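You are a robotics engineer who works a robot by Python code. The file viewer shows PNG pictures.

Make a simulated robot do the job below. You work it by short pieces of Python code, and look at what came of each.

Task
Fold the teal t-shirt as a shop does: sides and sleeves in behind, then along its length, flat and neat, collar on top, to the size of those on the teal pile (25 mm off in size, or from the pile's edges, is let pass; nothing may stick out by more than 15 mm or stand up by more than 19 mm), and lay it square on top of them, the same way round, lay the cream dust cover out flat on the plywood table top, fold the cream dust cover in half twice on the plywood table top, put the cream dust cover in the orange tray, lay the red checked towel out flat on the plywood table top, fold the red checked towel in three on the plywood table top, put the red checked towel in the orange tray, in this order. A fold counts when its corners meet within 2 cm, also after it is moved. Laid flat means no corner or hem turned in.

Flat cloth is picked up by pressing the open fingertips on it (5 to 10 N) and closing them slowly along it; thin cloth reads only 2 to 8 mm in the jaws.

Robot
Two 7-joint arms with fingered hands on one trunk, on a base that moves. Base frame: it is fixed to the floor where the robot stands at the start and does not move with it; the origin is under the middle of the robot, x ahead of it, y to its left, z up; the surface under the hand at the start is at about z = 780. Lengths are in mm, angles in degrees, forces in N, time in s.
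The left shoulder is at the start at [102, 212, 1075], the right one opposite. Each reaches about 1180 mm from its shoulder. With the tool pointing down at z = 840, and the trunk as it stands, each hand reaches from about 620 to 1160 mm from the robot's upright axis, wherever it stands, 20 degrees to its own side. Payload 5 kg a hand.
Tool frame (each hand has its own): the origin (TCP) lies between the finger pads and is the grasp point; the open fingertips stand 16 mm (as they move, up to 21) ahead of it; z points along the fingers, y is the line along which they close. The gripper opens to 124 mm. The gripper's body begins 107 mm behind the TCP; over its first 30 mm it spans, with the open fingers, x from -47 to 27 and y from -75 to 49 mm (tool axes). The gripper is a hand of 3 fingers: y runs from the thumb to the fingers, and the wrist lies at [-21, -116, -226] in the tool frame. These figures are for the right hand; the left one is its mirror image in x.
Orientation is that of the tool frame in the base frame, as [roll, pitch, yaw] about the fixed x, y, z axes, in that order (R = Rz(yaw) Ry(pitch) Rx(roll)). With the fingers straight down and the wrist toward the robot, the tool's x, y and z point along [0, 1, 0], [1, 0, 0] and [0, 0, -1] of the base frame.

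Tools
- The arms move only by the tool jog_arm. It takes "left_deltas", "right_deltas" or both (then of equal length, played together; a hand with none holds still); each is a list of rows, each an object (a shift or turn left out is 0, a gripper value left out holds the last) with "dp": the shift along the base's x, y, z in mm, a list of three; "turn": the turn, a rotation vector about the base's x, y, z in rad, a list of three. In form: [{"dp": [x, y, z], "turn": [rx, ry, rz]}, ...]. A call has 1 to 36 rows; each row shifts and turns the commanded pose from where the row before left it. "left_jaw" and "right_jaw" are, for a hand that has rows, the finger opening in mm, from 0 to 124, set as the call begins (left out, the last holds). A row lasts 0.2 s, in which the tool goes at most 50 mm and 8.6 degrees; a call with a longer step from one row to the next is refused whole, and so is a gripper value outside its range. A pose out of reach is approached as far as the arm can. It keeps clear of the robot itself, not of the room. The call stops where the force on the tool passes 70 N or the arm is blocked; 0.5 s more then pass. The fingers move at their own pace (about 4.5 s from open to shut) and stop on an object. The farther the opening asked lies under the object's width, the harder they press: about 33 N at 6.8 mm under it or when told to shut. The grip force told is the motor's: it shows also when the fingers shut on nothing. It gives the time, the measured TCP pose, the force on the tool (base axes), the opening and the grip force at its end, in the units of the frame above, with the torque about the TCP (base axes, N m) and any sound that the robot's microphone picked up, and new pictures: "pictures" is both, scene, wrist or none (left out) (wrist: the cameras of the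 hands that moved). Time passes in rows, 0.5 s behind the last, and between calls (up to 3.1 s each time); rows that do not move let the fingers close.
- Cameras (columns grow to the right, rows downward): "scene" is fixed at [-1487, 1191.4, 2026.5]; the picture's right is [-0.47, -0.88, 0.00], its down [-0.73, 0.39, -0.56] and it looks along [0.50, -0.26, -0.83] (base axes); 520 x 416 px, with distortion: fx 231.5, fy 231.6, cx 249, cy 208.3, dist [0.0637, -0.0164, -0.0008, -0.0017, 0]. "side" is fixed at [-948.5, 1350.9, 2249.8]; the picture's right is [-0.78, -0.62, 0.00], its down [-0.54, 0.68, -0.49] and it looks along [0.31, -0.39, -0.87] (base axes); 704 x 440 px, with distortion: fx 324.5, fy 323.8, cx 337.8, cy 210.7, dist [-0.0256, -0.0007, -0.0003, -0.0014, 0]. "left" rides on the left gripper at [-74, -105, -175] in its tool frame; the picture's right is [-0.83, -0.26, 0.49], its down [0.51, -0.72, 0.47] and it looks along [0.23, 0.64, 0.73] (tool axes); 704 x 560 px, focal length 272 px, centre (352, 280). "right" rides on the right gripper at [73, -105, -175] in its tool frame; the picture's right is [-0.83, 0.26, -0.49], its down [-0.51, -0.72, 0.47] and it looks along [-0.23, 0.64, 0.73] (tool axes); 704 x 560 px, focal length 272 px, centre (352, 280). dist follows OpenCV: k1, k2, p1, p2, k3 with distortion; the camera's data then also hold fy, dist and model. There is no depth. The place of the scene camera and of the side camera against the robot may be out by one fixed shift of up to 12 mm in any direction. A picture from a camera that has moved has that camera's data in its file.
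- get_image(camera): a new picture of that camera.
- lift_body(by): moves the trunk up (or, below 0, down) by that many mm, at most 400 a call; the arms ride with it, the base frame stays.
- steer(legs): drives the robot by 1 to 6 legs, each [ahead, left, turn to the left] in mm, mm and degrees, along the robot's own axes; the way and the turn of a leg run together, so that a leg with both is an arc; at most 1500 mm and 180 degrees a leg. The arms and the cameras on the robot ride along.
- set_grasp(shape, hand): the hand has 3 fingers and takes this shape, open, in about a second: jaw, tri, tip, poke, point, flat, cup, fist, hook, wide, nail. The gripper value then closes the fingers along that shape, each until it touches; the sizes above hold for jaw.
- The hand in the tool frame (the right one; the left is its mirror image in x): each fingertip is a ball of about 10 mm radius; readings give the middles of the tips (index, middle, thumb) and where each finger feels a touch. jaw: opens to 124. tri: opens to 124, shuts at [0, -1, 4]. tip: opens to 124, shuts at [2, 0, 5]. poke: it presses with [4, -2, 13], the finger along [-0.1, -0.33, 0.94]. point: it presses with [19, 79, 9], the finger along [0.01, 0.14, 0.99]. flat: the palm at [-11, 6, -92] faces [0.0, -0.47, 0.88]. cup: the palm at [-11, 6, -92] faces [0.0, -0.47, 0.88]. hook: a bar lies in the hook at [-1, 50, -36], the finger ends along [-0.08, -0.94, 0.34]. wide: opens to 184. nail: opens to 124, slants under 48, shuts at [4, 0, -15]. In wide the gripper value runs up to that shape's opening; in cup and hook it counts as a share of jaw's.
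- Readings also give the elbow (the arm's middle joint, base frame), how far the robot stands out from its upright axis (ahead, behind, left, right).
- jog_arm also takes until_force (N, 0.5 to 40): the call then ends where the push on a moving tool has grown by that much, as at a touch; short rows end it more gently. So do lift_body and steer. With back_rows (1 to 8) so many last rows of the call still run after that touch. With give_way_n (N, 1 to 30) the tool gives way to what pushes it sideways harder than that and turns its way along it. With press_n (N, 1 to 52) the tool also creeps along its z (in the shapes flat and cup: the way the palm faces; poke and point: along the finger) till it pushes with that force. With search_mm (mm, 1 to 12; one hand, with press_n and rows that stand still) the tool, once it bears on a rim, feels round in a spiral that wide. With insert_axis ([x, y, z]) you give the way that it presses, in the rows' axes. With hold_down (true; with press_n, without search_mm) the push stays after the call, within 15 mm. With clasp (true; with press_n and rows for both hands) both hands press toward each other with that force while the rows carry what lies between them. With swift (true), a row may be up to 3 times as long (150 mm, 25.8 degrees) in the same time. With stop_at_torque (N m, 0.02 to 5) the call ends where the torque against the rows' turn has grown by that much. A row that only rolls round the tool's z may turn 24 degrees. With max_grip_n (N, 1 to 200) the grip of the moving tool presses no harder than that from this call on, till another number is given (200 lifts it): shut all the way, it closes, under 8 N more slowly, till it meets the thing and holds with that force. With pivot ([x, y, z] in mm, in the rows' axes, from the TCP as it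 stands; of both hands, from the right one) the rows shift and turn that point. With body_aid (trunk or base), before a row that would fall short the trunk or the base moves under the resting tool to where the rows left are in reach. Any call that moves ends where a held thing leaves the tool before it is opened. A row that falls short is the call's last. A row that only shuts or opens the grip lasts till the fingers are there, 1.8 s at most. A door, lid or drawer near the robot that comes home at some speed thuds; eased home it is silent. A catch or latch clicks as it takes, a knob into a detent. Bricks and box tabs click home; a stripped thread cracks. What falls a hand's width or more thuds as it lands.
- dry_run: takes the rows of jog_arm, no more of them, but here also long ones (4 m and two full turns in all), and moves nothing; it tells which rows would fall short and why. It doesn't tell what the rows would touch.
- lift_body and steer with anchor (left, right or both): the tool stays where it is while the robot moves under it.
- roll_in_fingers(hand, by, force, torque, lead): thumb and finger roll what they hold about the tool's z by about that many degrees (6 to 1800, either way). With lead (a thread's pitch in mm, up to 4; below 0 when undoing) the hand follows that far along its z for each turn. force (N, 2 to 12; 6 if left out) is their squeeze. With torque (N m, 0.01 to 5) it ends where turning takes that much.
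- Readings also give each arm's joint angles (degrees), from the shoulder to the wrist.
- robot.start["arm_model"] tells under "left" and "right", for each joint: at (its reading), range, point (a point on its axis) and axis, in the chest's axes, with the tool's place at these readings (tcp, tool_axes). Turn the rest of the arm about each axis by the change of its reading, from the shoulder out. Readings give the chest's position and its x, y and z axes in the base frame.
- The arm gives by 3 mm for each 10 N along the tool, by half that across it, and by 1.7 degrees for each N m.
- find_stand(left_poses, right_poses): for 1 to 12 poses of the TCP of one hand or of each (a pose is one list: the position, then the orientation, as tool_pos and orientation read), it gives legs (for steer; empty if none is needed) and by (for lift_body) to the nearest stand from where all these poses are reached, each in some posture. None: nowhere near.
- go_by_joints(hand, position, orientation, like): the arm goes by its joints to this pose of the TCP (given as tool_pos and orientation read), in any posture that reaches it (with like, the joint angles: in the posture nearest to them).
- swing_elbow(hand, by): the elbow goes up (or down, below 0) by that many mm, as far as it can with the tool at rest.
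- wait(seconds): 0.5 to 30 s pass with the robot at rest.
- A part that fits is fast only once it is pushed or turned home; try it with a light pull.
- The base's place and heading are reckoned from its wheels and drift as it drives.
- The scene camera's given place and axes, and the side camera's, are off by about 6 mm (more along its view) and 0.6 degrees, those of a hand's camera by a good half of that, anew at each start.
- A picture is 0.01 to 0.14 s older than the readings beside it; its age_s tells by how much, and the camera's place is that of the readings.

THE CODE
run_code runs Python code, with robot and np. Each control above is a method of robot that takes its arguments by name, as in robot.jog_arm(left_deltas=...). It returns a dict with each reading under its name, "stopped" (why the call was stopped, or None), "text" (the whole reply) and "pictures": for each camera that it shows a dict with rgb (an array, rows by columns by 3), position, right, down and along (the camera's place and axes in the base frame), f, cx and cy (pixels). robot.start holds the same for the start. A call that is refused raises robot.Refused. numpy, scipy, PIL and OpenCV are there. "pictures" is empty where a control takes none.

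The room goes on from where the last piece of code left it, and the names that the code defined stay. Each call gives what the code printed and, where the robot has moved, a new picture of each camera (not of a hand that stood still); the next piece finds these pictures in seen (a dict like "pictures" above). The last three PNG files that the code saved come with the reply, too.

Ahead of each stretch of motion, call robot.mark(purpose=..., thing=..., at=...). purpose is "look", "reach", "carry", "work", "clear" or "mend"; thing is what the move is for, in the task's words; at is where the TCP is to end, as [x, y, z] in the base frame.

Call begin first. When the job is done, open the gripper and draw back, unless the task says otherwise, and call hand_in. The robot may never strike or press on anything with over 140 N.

Request:
begin()

```text
The code runs in /workdir/runs/start0.
clock: 0.0
left_tool_pos: [457.7, 675.8, 1043.1]
left_orientation: [-179.8, 0.3, 90.5]
left_ft_force: [0.0, 0.0, 0.0]
left_wrist_torque: [0.0, 0.0, 0.0]
left_opening: 123.6
left_grasp_force: 0.0
left_shape: jaw
left_fingertips: [[-9.2, 71.1, 3.9], [15.6, 71.8, 4.6], [-0.5, -71.6, 1.9]]
left_joint angles: [1.4, 69.1, 79.4, 111.8, 86.4, -98.1, 1.8]
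left_elbow: [26.9, 670.9, 959.0]
right_tool_pos: [598.4, 60.4, 1030.9]
right_orientation: [-179.6, -0.3, 89.7]
right_ft_force: [0.0, 0.0, 0.0]
right_wrist_torque: [0.0, 0.0, 0.0]
right_opening: 123.6
right_grasp_force: 0.0
right_shape: jaw
right_fingertips: [[8.2, 70.8, 3.8], [-15.4, 72.4, 5.0], [0.2, -72.4, 1.8]]
right_joint angles: [146.1, 27.6, -83.9, 124.6, 76.3, -96.8, 95.7]
right_elbow: [516.1, -402.1, 1225.1]
trunk travel left (down, up): [-263.0, 300.0]
robot x, y, heading: [1.2, 1.0, 0.2]
stands out: [690.0, 300.0, 770.0, 480.0]
chest position: [85.5, 0.1, 1086.7]
chest axes: [[0.8015, -0.0001, -0.598], [0.0002, 1.0, 0.0], [0.598, -0.0001, 0.8015]]
at 0 s; pictures: scene, right, left, side
```

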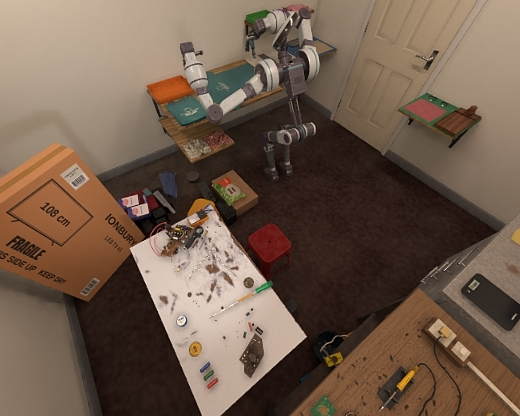

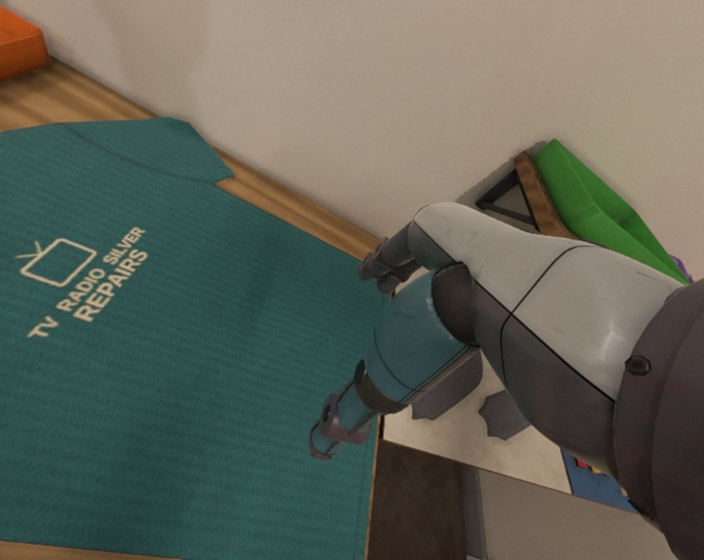

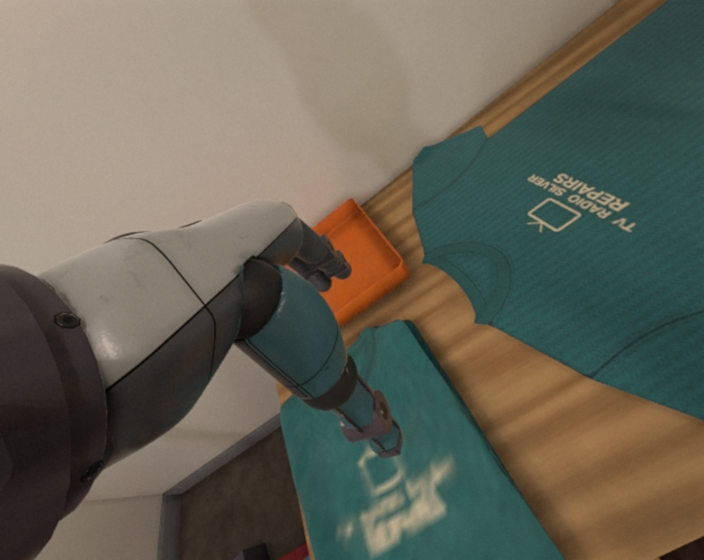

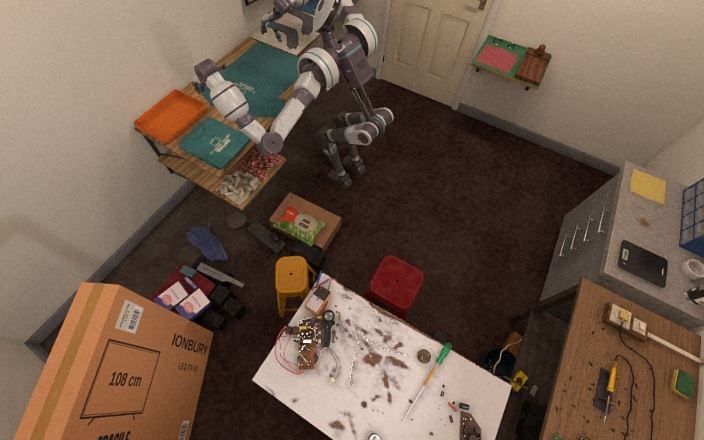

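```python
import numpy as np, cv2, json
from PIL import Image
s=robot.start
print(s.keys())
for k,v in s['pictures'].items():
    print(k,{a:(b if a!='rgb' else b.shape) for a,b in v.items()})
print(json.dumps(s['arm_model'],default=str))
def crop(im,box,sc,name):
    x0,y0,x1,y1=box
    c=cv2.resize(im[y0:y1,x0:x1],None,fx=sc,fy=sc,interpolation=cv2.INTER_CUBIC)
    Image.fromarray(c).save(name)
crop(s['pictures']['side']['rgb'],(120,0,420,260),4,'a.png')
crop(s['pictures']['scene']['rgb'],(130,0,350,220),5,'b.png')
```

```text
dict_keys(['stopped', 'text', 'clock', 'left_tool_pos', 'left_orientation', 'left_ft_force', 'left_wrist_torque', 'left_opening', 'left_grasp_force', 'left_shape', 'left_fingertips', 'left_joint angles', 'left_elbow', 'right_tool_pos', 'right_orientation', 'right_ft_force', 'right_wrist_torque', 'right_opening', 'right_grasp_force', 'right_shape', 'right_fingertips', 'right_joint angles', 'right_elbow', 'trunk travel left (down, up)', 'robot x, y, heading', 'stands out', 'chest position', 'chest axes', 'pictures', 'arm_model'])
scene {'position': array([-1487. ,  1191.4,  2026.5]), 'right': array([-0.4669, -0.8843,  0.    ]), 'down': array([-0.7316,  0.3863, -0.5617]), 'along': array([ 0.4967, -0.2622, -0.8274]), 'f': 231.5, 'cx': 249.0, 'cy': 208.3, 'fy': 231.6, 'dist': array([ 0.0637, -0.0164, -0.0008, -0.0017,  0.    ]), 'model': 'radial', 'age_s': 0.089, 'rgb': (416, 520, 3)}
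right {'position': array([ 494.2,  133.4, 1206.7]), 'right': array([ 0.2605, -0.834 ,  0.4864]), 'down': array([-0.7269, -0.501 , -0.4698]), 'along': array([ 0.6354, -0.2312, -0.7367]), 'f': 272.2, 'cx': 352.0, 'cy': 280.0, 'age_s': 0.018, 'rgb': (560, 704, 3)}
left {'position': array([ 354. ,  602.1, 1219. ]), 'right': array([-0.2562, -0.8351, -0.4867]), 'down': array([-0.7272,  0.4983, -0.4722]), 'along': array([ 0.6369,  0.2329, -0.735 ]), 'f': 272.2, 'cx': 352.0, 'cy': 280.0, 'age_s': 0.047, 'rgb': (560, 704, 3)}
side {'position': array([-948.5, 1350.9, 2249.8]), 'right': array([-0.7809, -0.6246,  0.    ]), 'down': array([-0.5434,  0.6794, -0.493 ]), 'along': array([ 0.3079, -0.385 , -0.87  ]), 'f': 324.5, 'cx': 337.8, 'cy': 210.7, 'fy': 323.8, 'dist': array([-0.0256, -0.0007, -0.0003, -0.0014,  0.    ]), 'model': 'radial', 'age_s': 0.087, 'rgb': (440, 704, 3)}
{"left": {"at": [1.41, 69.12, 79.41, 111.81, 86.39, -98.1, 1.84], "range": [[-66.0, 170.0], [-23.0, 147.0], [-147.0, 147.0], [2.0, 144.0], [-164.0, 164.0], [-115.0, 115.0], [-172.0, 172.0]], "point": [[20.0, 127.9, 0.0], [20.0, 211.7, 0.0], [21.3, 345.8, -51.1], [30.0, 671.3, -137.4], [53.1, 704.0, 2.8], [97.1, 697.5, 299.8], [149.8, 697.5, 284.2]], "axis": [[0.0, -1.0, 0.0], [0.9997, 0.0, 0.0246], [-0.0088, -0.9343, 0.3564], [0.9869, -0.0655, -0.1475], [-0.1464, 0.0218, -0.989], [-0.0057, -0.9998, -0.0212], [-0.9587, -0.0006, 0.2844]], "slides": [false, false, false, false, false, false, false], "tcp": [324.3, 675.9, 187.5], "tool_axes": [[-0.0034, 0.9999, -0.0096], [0.8041, 0.0085, 0.5945], [0.5945, -0.0056, -0.804]]}, "right": {"at": [146.11, 27.65, -83.86, 124.61, 76.31, -96.84, 95.71], "range": [[-66.0, 170.0], [-23.0, 147.0], [-147.0, 147.0], [2.0, 144.0], [-164.0, 164.0], [-115.0, 115.0], [-172.0, 172.0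]], "point": [[20.0, -128.0, 0.0], [20.0, -211.7, 0.0], [90.9, -278.3, 105.5], [262.3, -402.1, 367.7], [260.3, -258.2, 390.9], [217.8, 38.6, 374.9], [270.4, 38.7, 359.1]], "axis": [[0.0, -1.0, 0.0], [0.8301, 0.0, -0.5576], [0.4939, -0.4641, 0.7353], [-0.853, -0.0947, 0.5132], [-0.1418, 0.9885, -0.0533], [0.286, 0.0925, 0.9537], [0.9578, 0.0014, -0.2874]], "slides": [false, false, false, false, false, false, false], "tcp": [444.6, 60.6, 261.8], "tool_axes": [[0.0007, 1.0, 0.0072], [0.806, -0.0048, 0.592], [0.592, 0.0054, -0.8059]]}}
at 0 s; pictures: a.png, b.png
```

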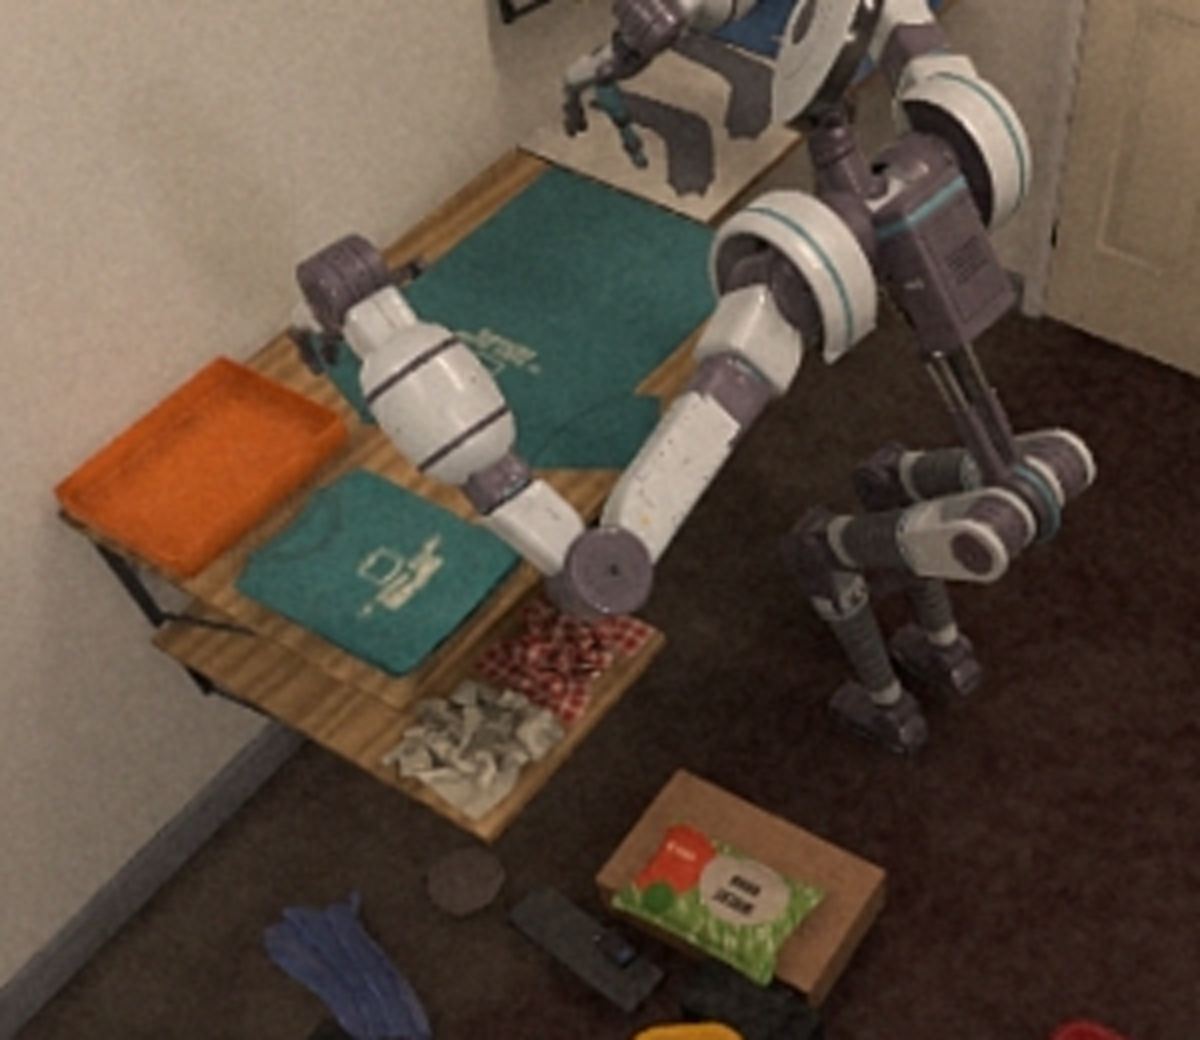

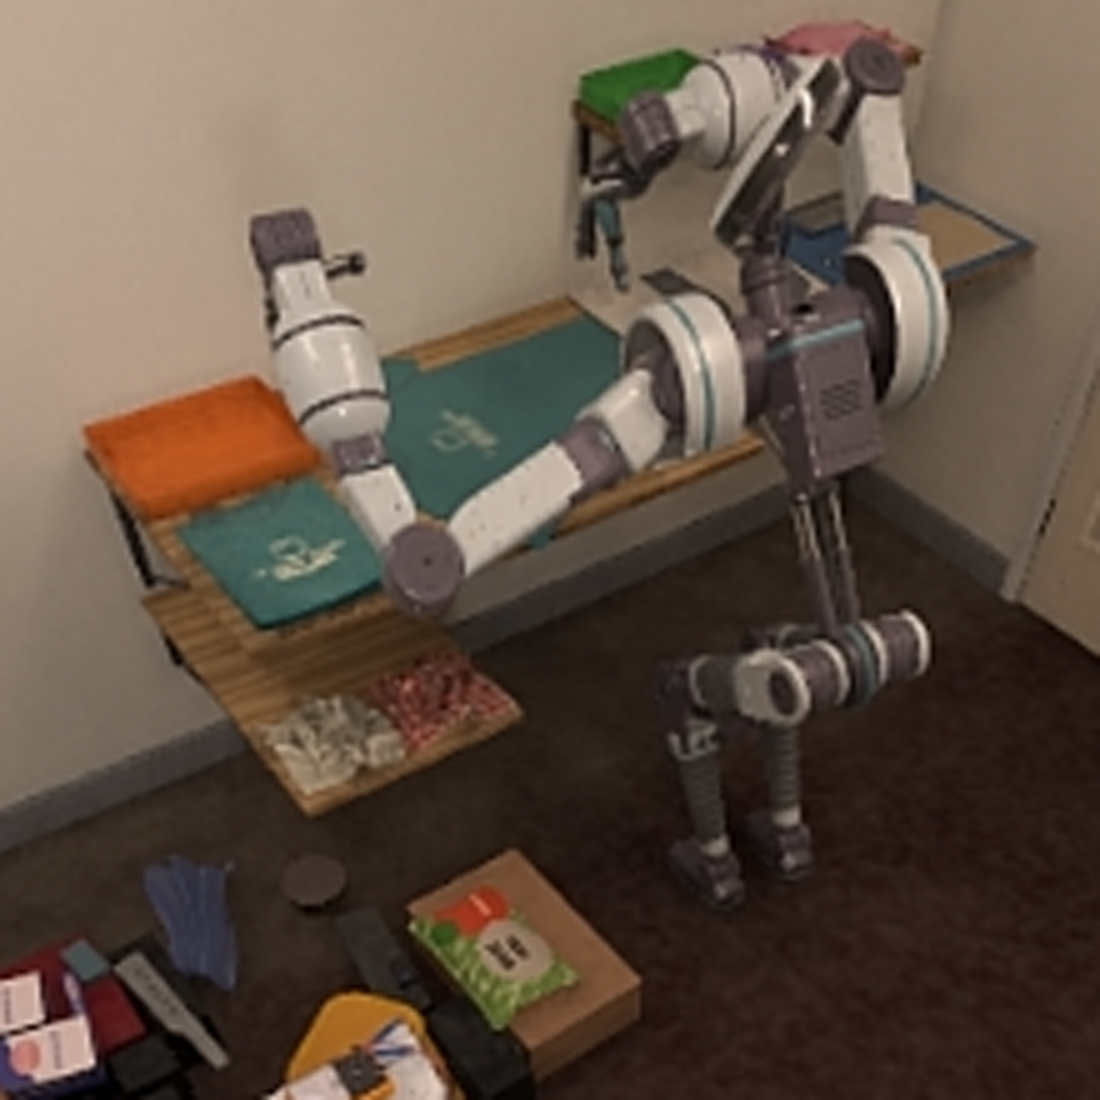

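```python
from scipy.spatial.transform import Rotation as Rot
def proj(c,P):
    P=np.asarray(P,float); d=P-c['position']
    z=d@c['along']; x=(d@c['right'])/z; y=(d@c['down'])/z
    if 'dist' in c and c['dist'] is not None:
        k1,k2,p1,p2,k3=c['dist']; r2=x*x+y*y
        f=1+k1*r2+k2*r2**2+k3*r2**3
        x,y=x*f+2*p1*x*y+p2*(r2+2*x*x), y*f+p1*(r2+2*y*y)+2*p2*x*y
    u=c['cx']+c['f']*x; v=c['cy']+c.get('fy',c['f'])*y
    u=np.where(z>1,u,-1e4); v=np.where(z>1,v,-1e4)
    return np.stack([u,v],-1)
def ray(c,u,v):
    x=(u-c['cx'])/c['f']; y=(v-c['cy'])/c.get('fy',c['f'])
    if 'dist' in c and c['dist'] is not None:
        K=np.array([[c['f'],0,c['cx']],[0,c.get('fy',c['f']),c['cy']],[0,0,1]])
        x,y=cv2.undistortPoints(np.array([[[u,v]]],float),K,np.array(c['dist'],float))[0,0]
    d=c['right']*x+c['down']*y+c['along']
    return d/np.linalg.norm(d)
def bp(c,u,v,z=780):
    d=ray(c,u,v); t=(z-c['position'][2])/d[2]
    return c['position']+t*d
def tri(obs):
    A=np.zeros((3,3));b=np.zeros(3)
    for c,u,v in obs:
        d=ray(c,u,v); M=np.eye(3)-np.outer(d,d); A+=M; b+=M@c['position']
    P=np.linalg.solve(A,b)
    return P,[np.round(proj(c,P)-[u,v],1) for c,u,v in obs]
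def ortho(c,z=780,xr=(150,1000),yr=(-250,1150),sc=1.0,grid=100,name=None,marks=()):
    # picture: up = +x, left = +y
    W=int((yr[1]-yr[0])*sc);H=int((xr[1]-xr[0])*sc)
    Y,X=np.meshgrid(yr[1]-(np.arange(W)+.5)/sc, xr[1]-(np.arange(H)+.5)/sc)
    uv=proj(c,np.stack([X,Y,np.full_like(X,z)],-1)).astype(np.float32)
    im=cv2.remap(c['rgb'],uv[...,0],uv[...,1],cv2.INTER_CUBIC)
    raw=im.copy()
    if grid:
        ov=im.copy()
        for x in np.arange(np.ceil(xr[0]/grid)*grid,xr[1],grid):
            r=int((xr[1]-x)*sc); cv2.line(ov,(0,r),(W,r),(255,255,255),1); cv2.putText(im,str(int(x)),(2,r-2),0,0.45,(255,255,0),1);cv2.putText(ov,str(int(x)),(2,r-2),0,0.45,(255,255,0),1)
        for y in np.arange(np.ceil(yr[0]/grid)*grid,yr[1],grid):
            q=int((yr[1]-y)*sc); cv2.line(ov,(q,0),(q,H),(255,255,255),1); cv2.putText(im,str(int(y)),(q+2,12),0,0.45,(255,255,0),1);cv2.putText(ov,str(int(y)),(q+2,12),0,0.45,(255,255,0),1)
        im=cv2.addWeighted(im,0.7,ov,0.3,0)
    for m in marks:
        cv2.circle(im,(int((yr[1]-m[1])*sc),int((xr[1]-m[0])*sc)),4,(255,0,255),1)
    if name: Image.fromarray(im).save(name)
    return im if name or grid else raw
P0=s['pictures']
ortho(P0['side'],name='a.png');ortho(P0['left'],name='b.png');ortho(P0['right'],name='c.png')
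```

```text
at 0 s; pictures: a.png, b.png, c.png
```

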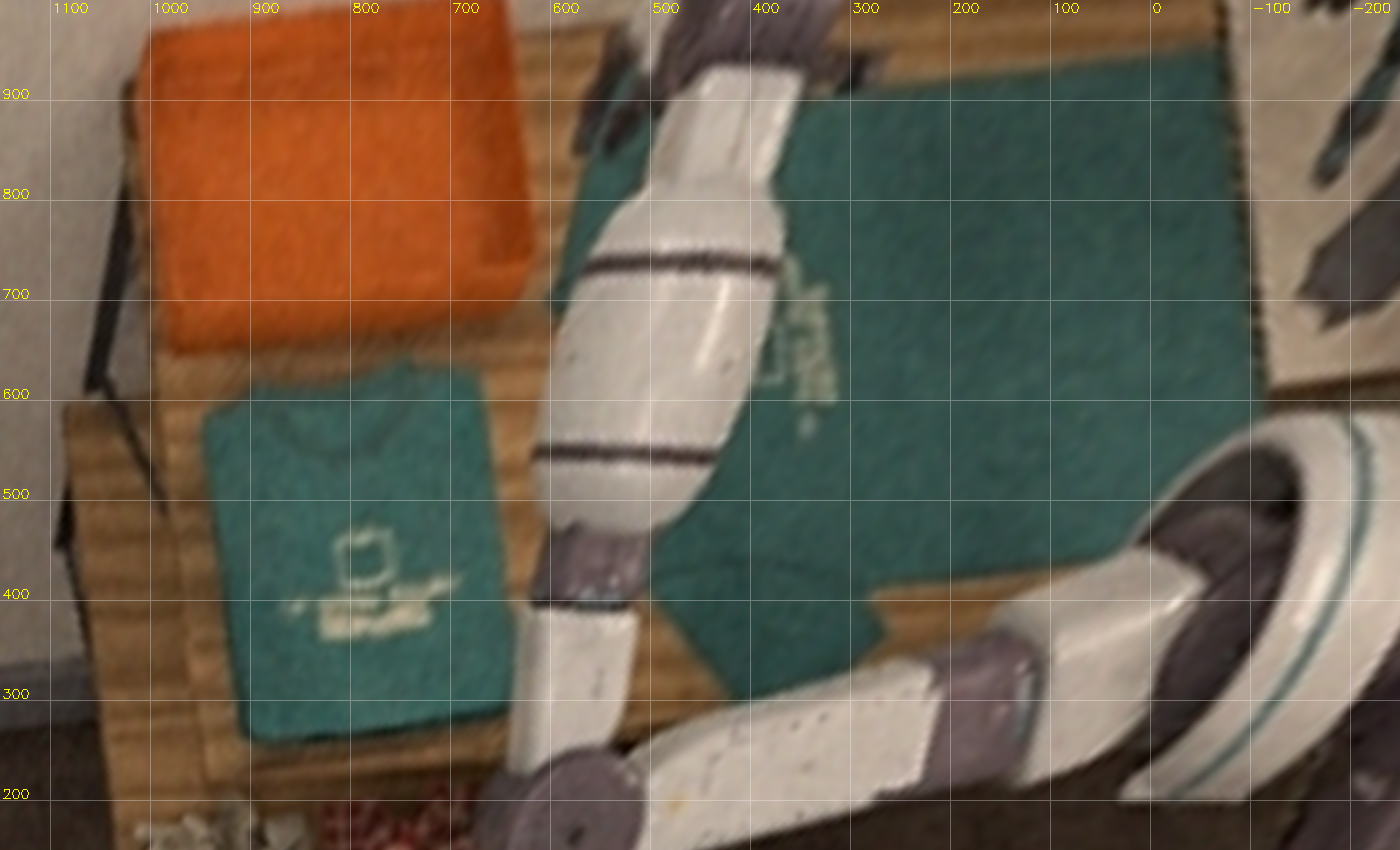

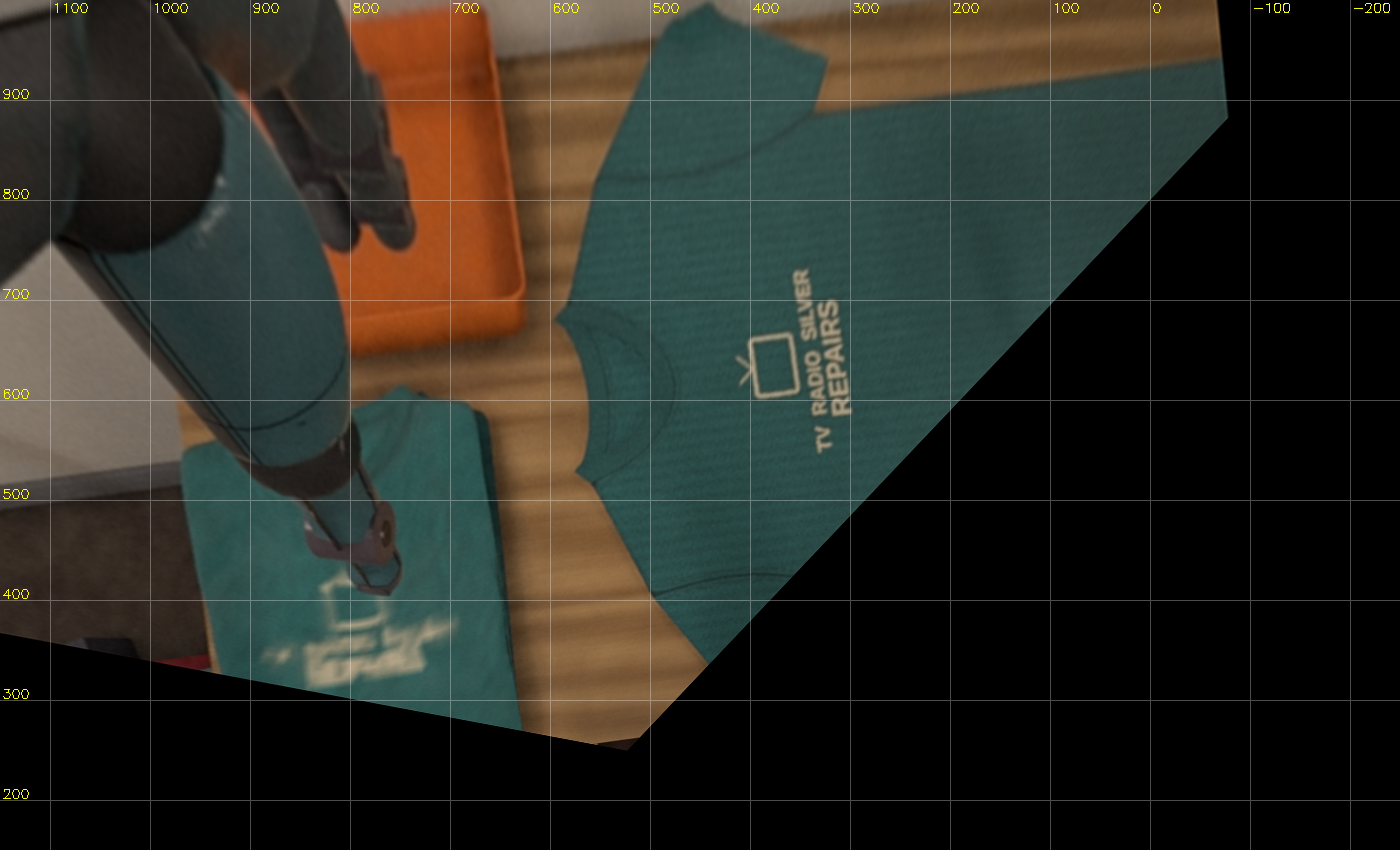

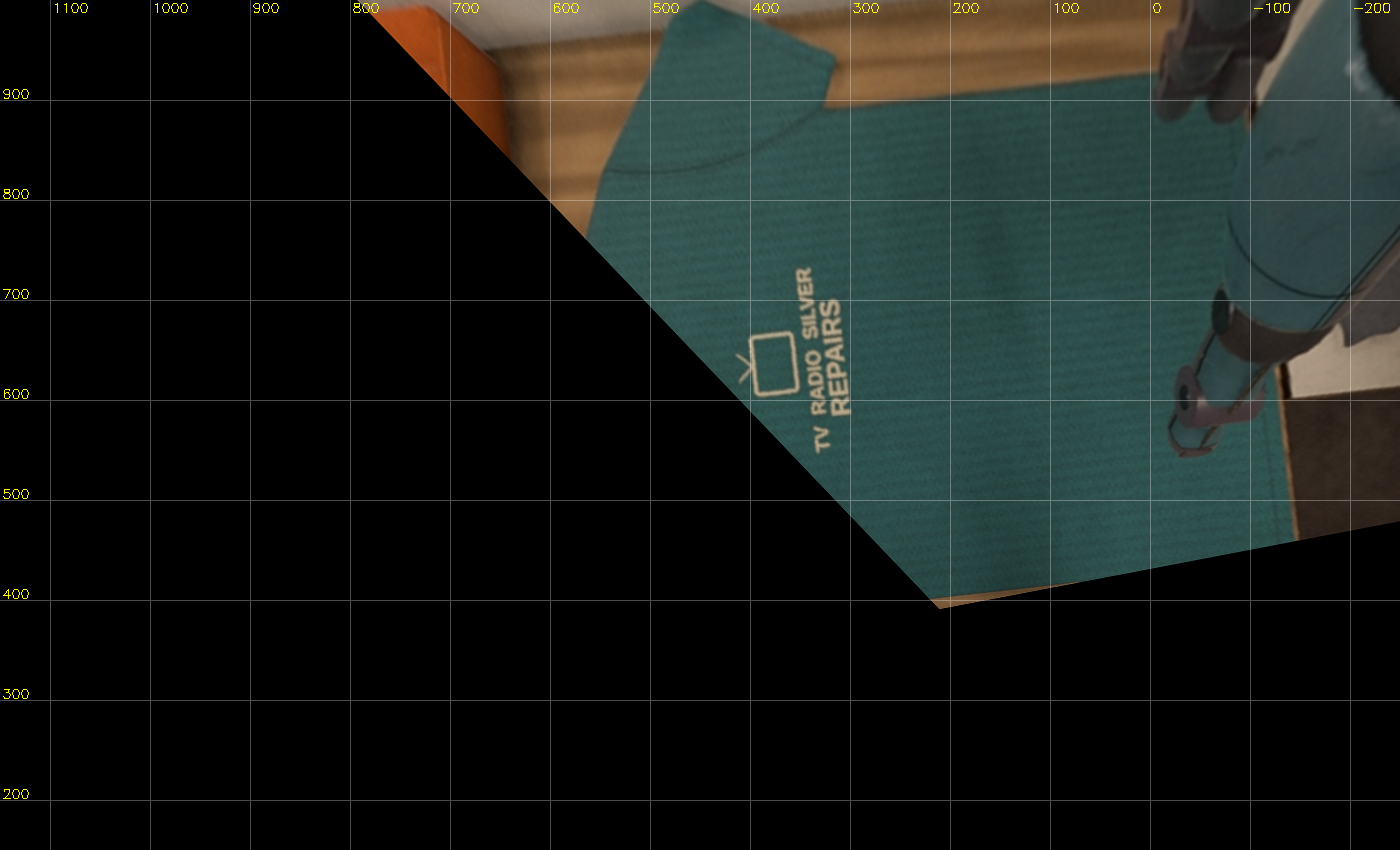

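```python
S,C,L,R=P0['side'],P0['scene'],P0['left'],P0['right']
def sc_(u,v): return (C,130+(u+.5)/5-.5,(v+.5)/5-.5)
def sd_(u,v): return (S,120+(u+.5)/4-.5,(v+.5)/4-.5)
for n,o in dict(low_fl=[sc_(308,812),sd_(487,835)],low_fr=[sc_(522,710),sd_(664,635)],low_bl=[sc_(143,600),sd_(153,637)],
   tray_bl=[sc_(84,428),sd_(57,490)],tray_br=[sc_(256,377),sd_(220,358)],tab_br=[sc_(567,296),sd_(517,147)],
   pile_fl=[sc_(258,622),sd_(400,672)],pile_bl=[sc_(178,528),sd_(238,585)],pile_br=[sc_(312,480),sd_(358,471)],
   box1=[sc_(513,850),sd_(682,770)],box2=[sc_(640,982),sd_(885,873)],box3=[sc_(407,905),sd_(597,880)],
   knee=[sc_(675,680),sd_(800,540)],toe=[sc_(675,855),sd_(835,700)]).items():
    P,e=tri(o); print(n,np.round(P),e)
TH=np.radians(6.3)
def T2B(p):
    p=np.asarray(p,float); c,s_=np.cos(TH),np.sin(TH); q=p.copy()
    q[...,0]=c*p[...,0]-s_*p[...,1]; q[...,1]=s_*p[...,0]+c*p[...,1]; return q
def B2T(p):
    p=np.asarray(p,float); c,s_=np.cos(TH),np.sin(TH); q=p.copy()
    q[...,0]=c*p[...,0]+s_*p[...,1]; q[...,1]=-s_*p[...,0]+c*p[...,1]; return q
def camT(c):
    d=dict(c)
    for k in ('position','right','down','along'): d[k]=B2T(c[k])
    return d
ortho(camT(L),name='a.png',xr=(250,1100),yr=(-250,1000),sc=1.2,grid=50);ortho(camT(R),name='b.png',xr=(250,1100),yr=(-450,800),sc=1.2,grid=50)
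ortho(camT(C),name='c.png',xr=(0,1100),yr=(-450,1100),sc=1.0,grid=100)
```

```text
low_fl [182. 927. 449.] [array([0., 0.]), array([-0. ,  0.1])]
low_fr [224. 461. 475.] [array([-0.3,  0.3]), array([ 0.3, -0.5])]
low_bl [ 940. 1019.  454.] [array([0., 0.]), array([-0.,  0.])]
tray_bl [ 873. 1014.  848.] [array([-0.,  0.]), array([ 0., -0.])]
tray_br [947. 668. 828.] [array([-0.3,  0.3]), array([ 0.3, -0.6])]
tab_br [1040.  -66.  789.] [array([-0.3,  0.4]), array([ 0.3, -0.6])]
pile_fl [233. 911. 822.] [array([-0.,  0.]), array([ 0., -0.])]
pile_bl [531. 952. 827.] [array([-0.2,  0.2]), array([ 0.2, -0.3])]
pile_br [581. 691. 818.] [array([-0.3,  0.3]), array([ 0.3, -0.5])]
box1 [188. 518. 141.] [array([-0.1,  0.1]), array([ 0.1, -0.1])]
box2 [-252.  441.  124.] [array([-0.2,  0.2]), array([ 0.2, -0.3])]
box3 [147. 790. 143.] [array([-0.3,  0.3]), array([ 0.3, -0.5])]
knee [214. 111. 424.] [array([-0.3,  0.3]), array([ 0.3, -0.5])]
toe [144. 116. -28.] [array([ 0.1, -0.1]), array([-0.1,  0.2])]
at 0 s; pictures: a.png, b.png, c.png
```

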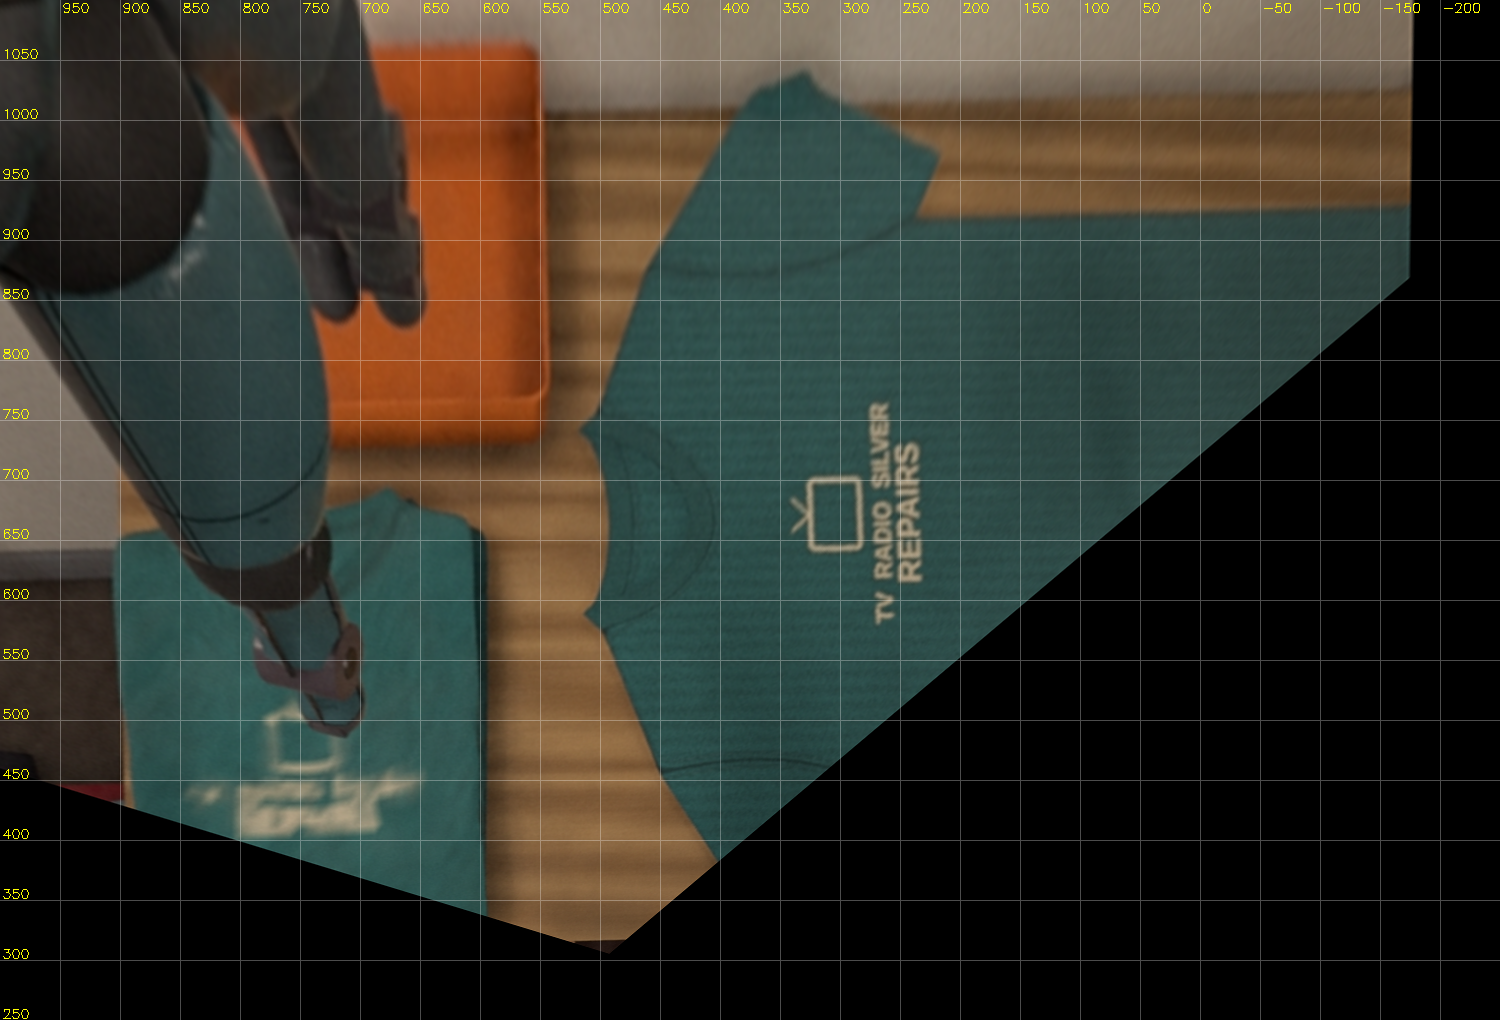

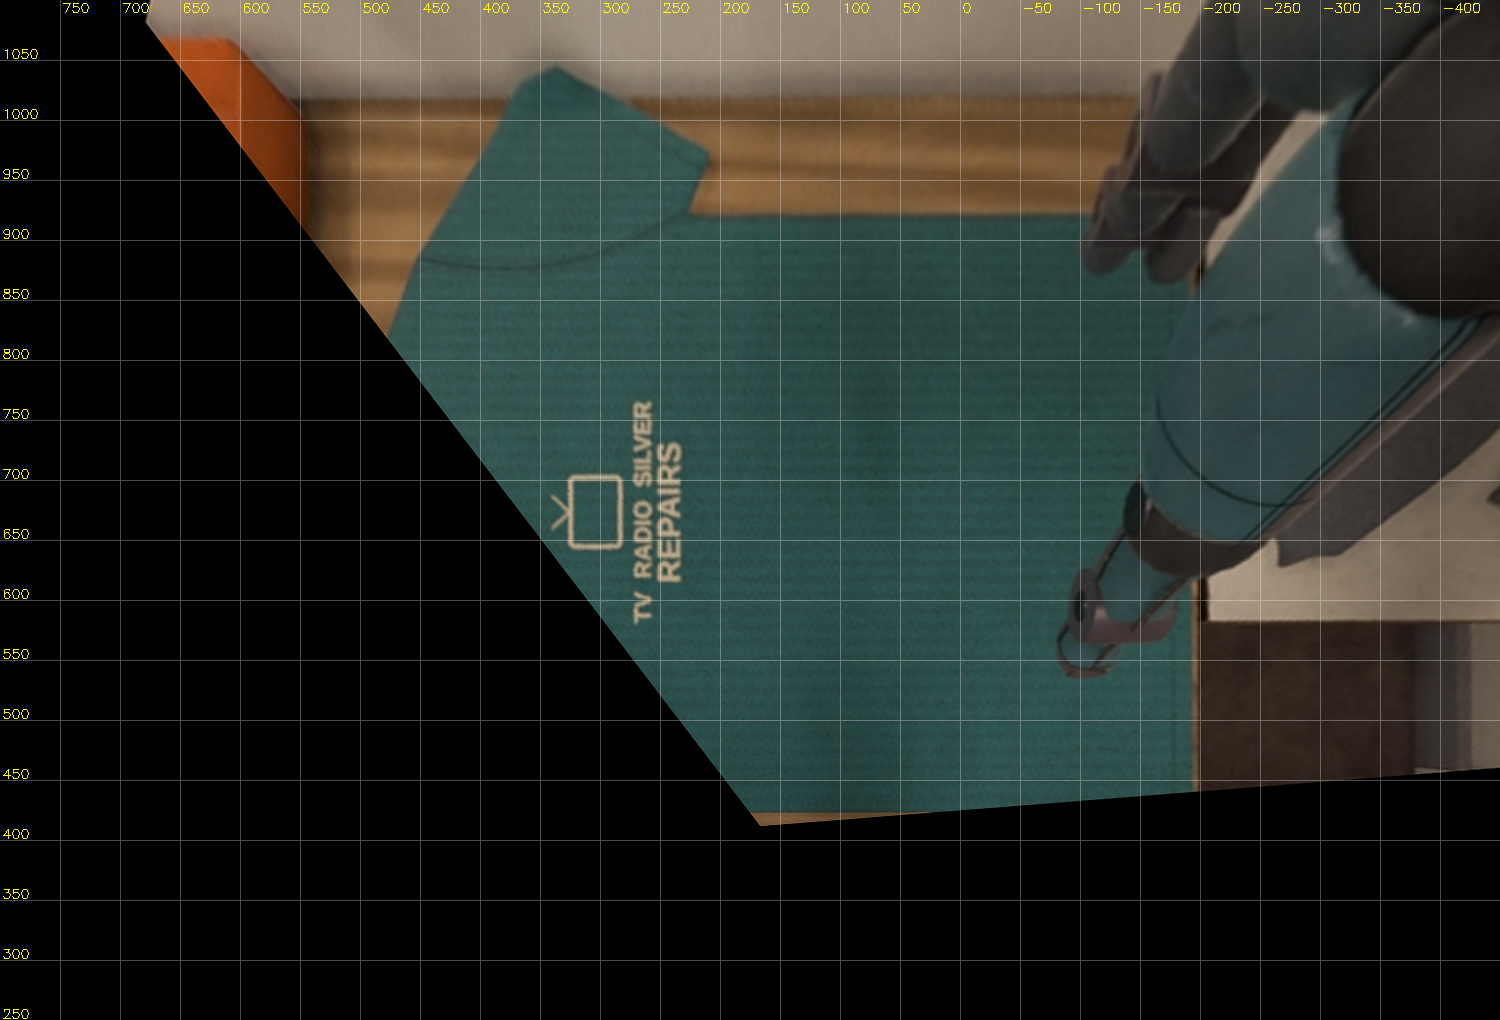

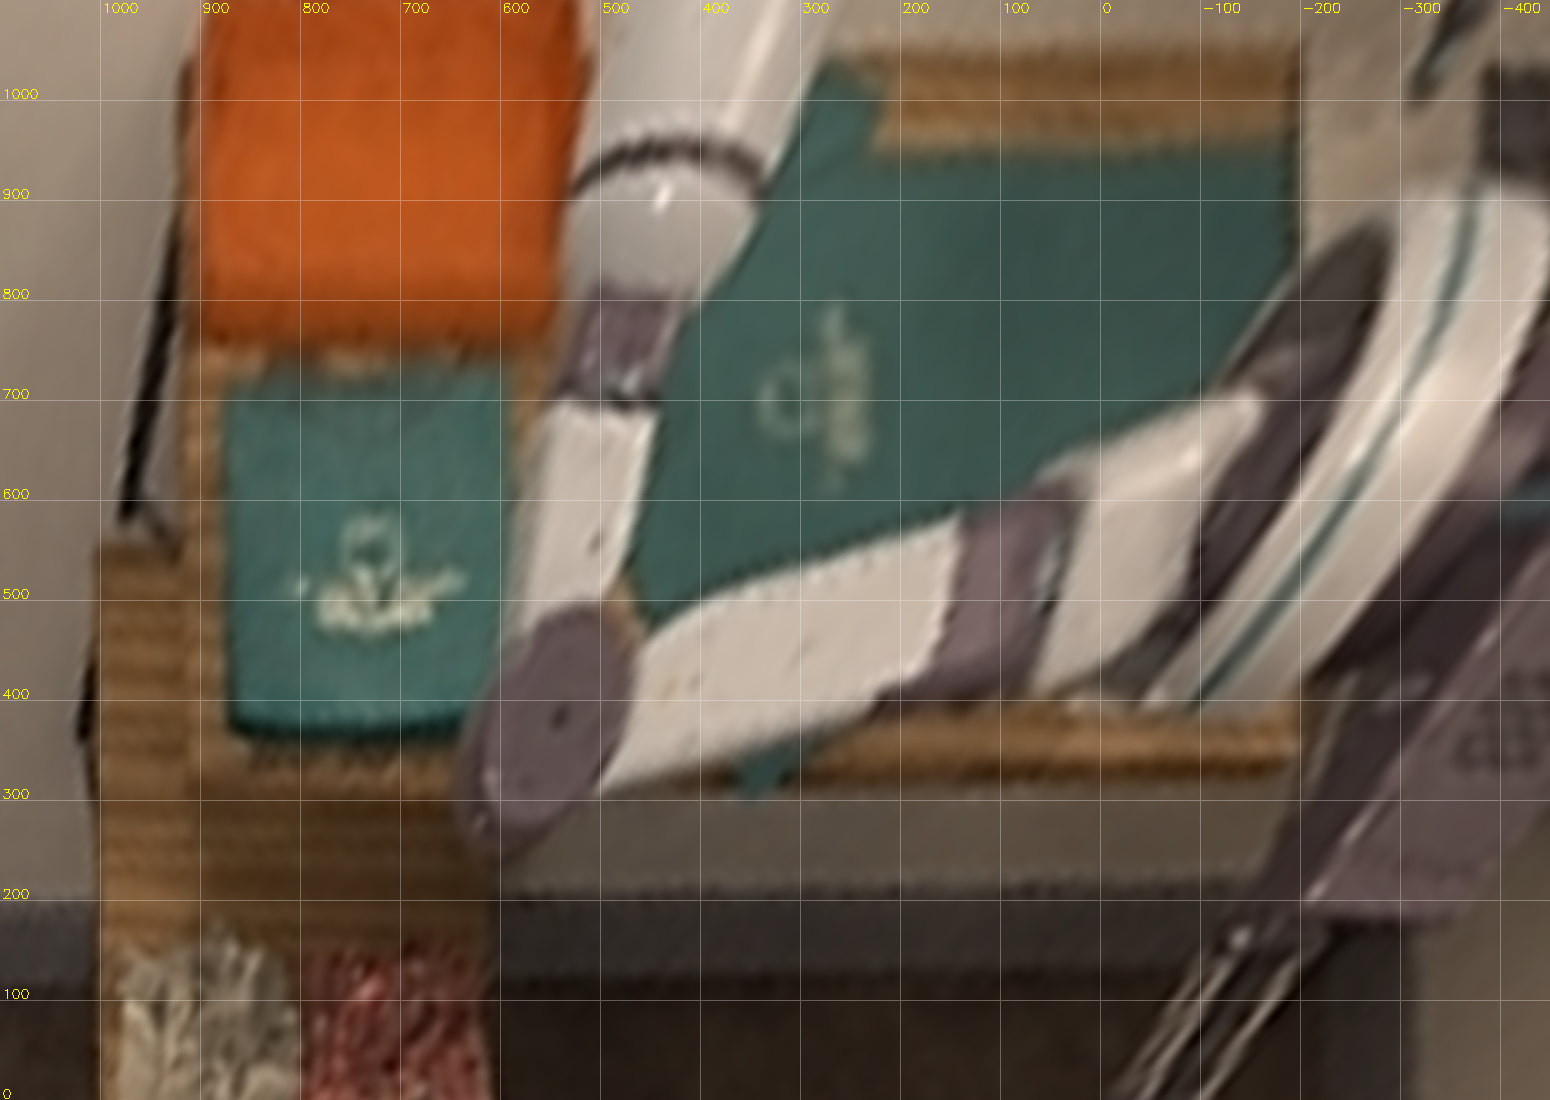

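```python
from scipy.optimize import least_squares
AM=s['arm_model']
def fk(hand,q,chest=None,allp=False):
    m=AM[hand]; Rm=np.eye(3); t=np.zeros(3); pts=[]
    for i in range(7):
        p=np.array(m['point'][i]); ax=np.array(m['axis'][i]); ax=ax/np.linalg.norm(ax)
        pts.append(Rm@p+t)
        Ri=Rot.from_rotvec(ax*np.radians(q[i]-m['at'][i])).as_matrix()
        t=t+Rm@(p-Ri@p); Rm=Rm@Ri
    P=Rm@np.array(m['tcp'])+t; A=Rm@np.array(m['tool_axes']).T
    if chest is not None:
        cp,cA=chest; P=cp+cA@P; A=cA@A; pts=[cp+cA@p for p in pts]
    return (P,A,pts) if allp else (P,A)
def chest_of(r): return np.array(r['chest position']),np.array(r['chest axes']).T
def ik(hand,P,A,chest,q0,marg=3):
    rg=np.array(AM[hand]['range']); lo=rg[:,0]+marg; hi=rg[:,1]-marg
    q0=np.clip(q0,lo+.01,hi-.01)
    def f(q):
        p,a=fk(hand,q,chest)
        return np.r_[p-P,300*Rot.from_matrix(a@A.T).as_rotvec(),0.02*(q-q0)]
    r=least_squares(f,q0,bounds=(lo,hi),max_nfev=60)
    return r.x,np.linalg.norm(r.fun[:6])
def RPY(o): return Rot.from_euler('xyz',o,degrees=True).as_matrix()
print(fk('left',s['left_joint angles'],chest_of(s),True))
print(fk('right',s['right_joint angles'],chest_of(s),True))
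ortho(camT(L),z=820,name='a.png',xr=(250,800),yr=(500,1000),sc=2,grid=50)
ortho(camT(S),z=820,name='b.png',xr=(250,800),yr=(500,1000),sc=2,grid=50)
ortho(camT(S),z=470,name='c.png',xr=(200,700),yr=(350,1000),sc=2,grid=50)
def pose(a,b,z,yaw=0): 
    return list(T2B([a,b,z]))+[180,0,90+6.3+yaw]
print(robot.find_stand(left_poses=[pose(530,460,790),pose(820,460,790),pose(420,460,790),pose(920,460,790),pose(600,460,1330)],right_poses=[pose(530,-160,790),pose(820,-160,790),pose(420,-160,790),pose(920,-160,790),pose(600,-160,1330)]))
```

```text
(array([ 457.59051276,  676.04391184, 1042.76844637]), array([[-0.00786016,  1.00000055, -0.00465677],
       [ 0.99990376,  0.00795165, -0.0057267 ],
       [-0.00580781, -0.00471437, -0.99991457]]), [array([ 101.55558,  127.998  , 1074.74   ]), array([ 101.57234,  211.798  , 1074.74   ]), array([  72.04895724,  345.88513428, 1032.97291414]), array([ 27.40542226, 671.3622875 , 958.51153035]), array([ 129.79162503,  704.11776515, 1057.017785  ]), array([ 342.73801439,  697.73600565, 1268.6798159 ]), array([ 375.63273076,  697.71231884, 1224.6502139 ])])
(array([ 598.3086488 ,   61.06820591, 1030.22837022]), array([[ 0.00406456,  1.00002542, -0.00785124],
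       [ 1.00000544, -0.00393809,  0.00508621],
       [ 0.00502284, -0.00790543, -0.99994345]]), [array([ 101.5044, -127.902 , 1074.74  ]), array([ 101.48766, -211.602  , 1074.74   ]), array([ 221.45185186, -278.10869855, 1116.89838342]), array([ 515.7299008 , -401.67627035, 1224.51583664]), array([ 527.97365298, -257.75685535, 1244.18415203]), array([ 484.27201577,   39.03911973, 1256.55804551]), array([ 516.96448183,   39.15382959, 1212.42620839])])
{'stopped': None, 'text': 'legs: [[150.0, 75.0, 0.0]]\nby: 300.0', 'legs': [[150.0, 75.0, 0.0]], 'by': 300.0, 'pictures': {}}
at 0 s; pictures: scene, side, a.png, b.png, c.png
```

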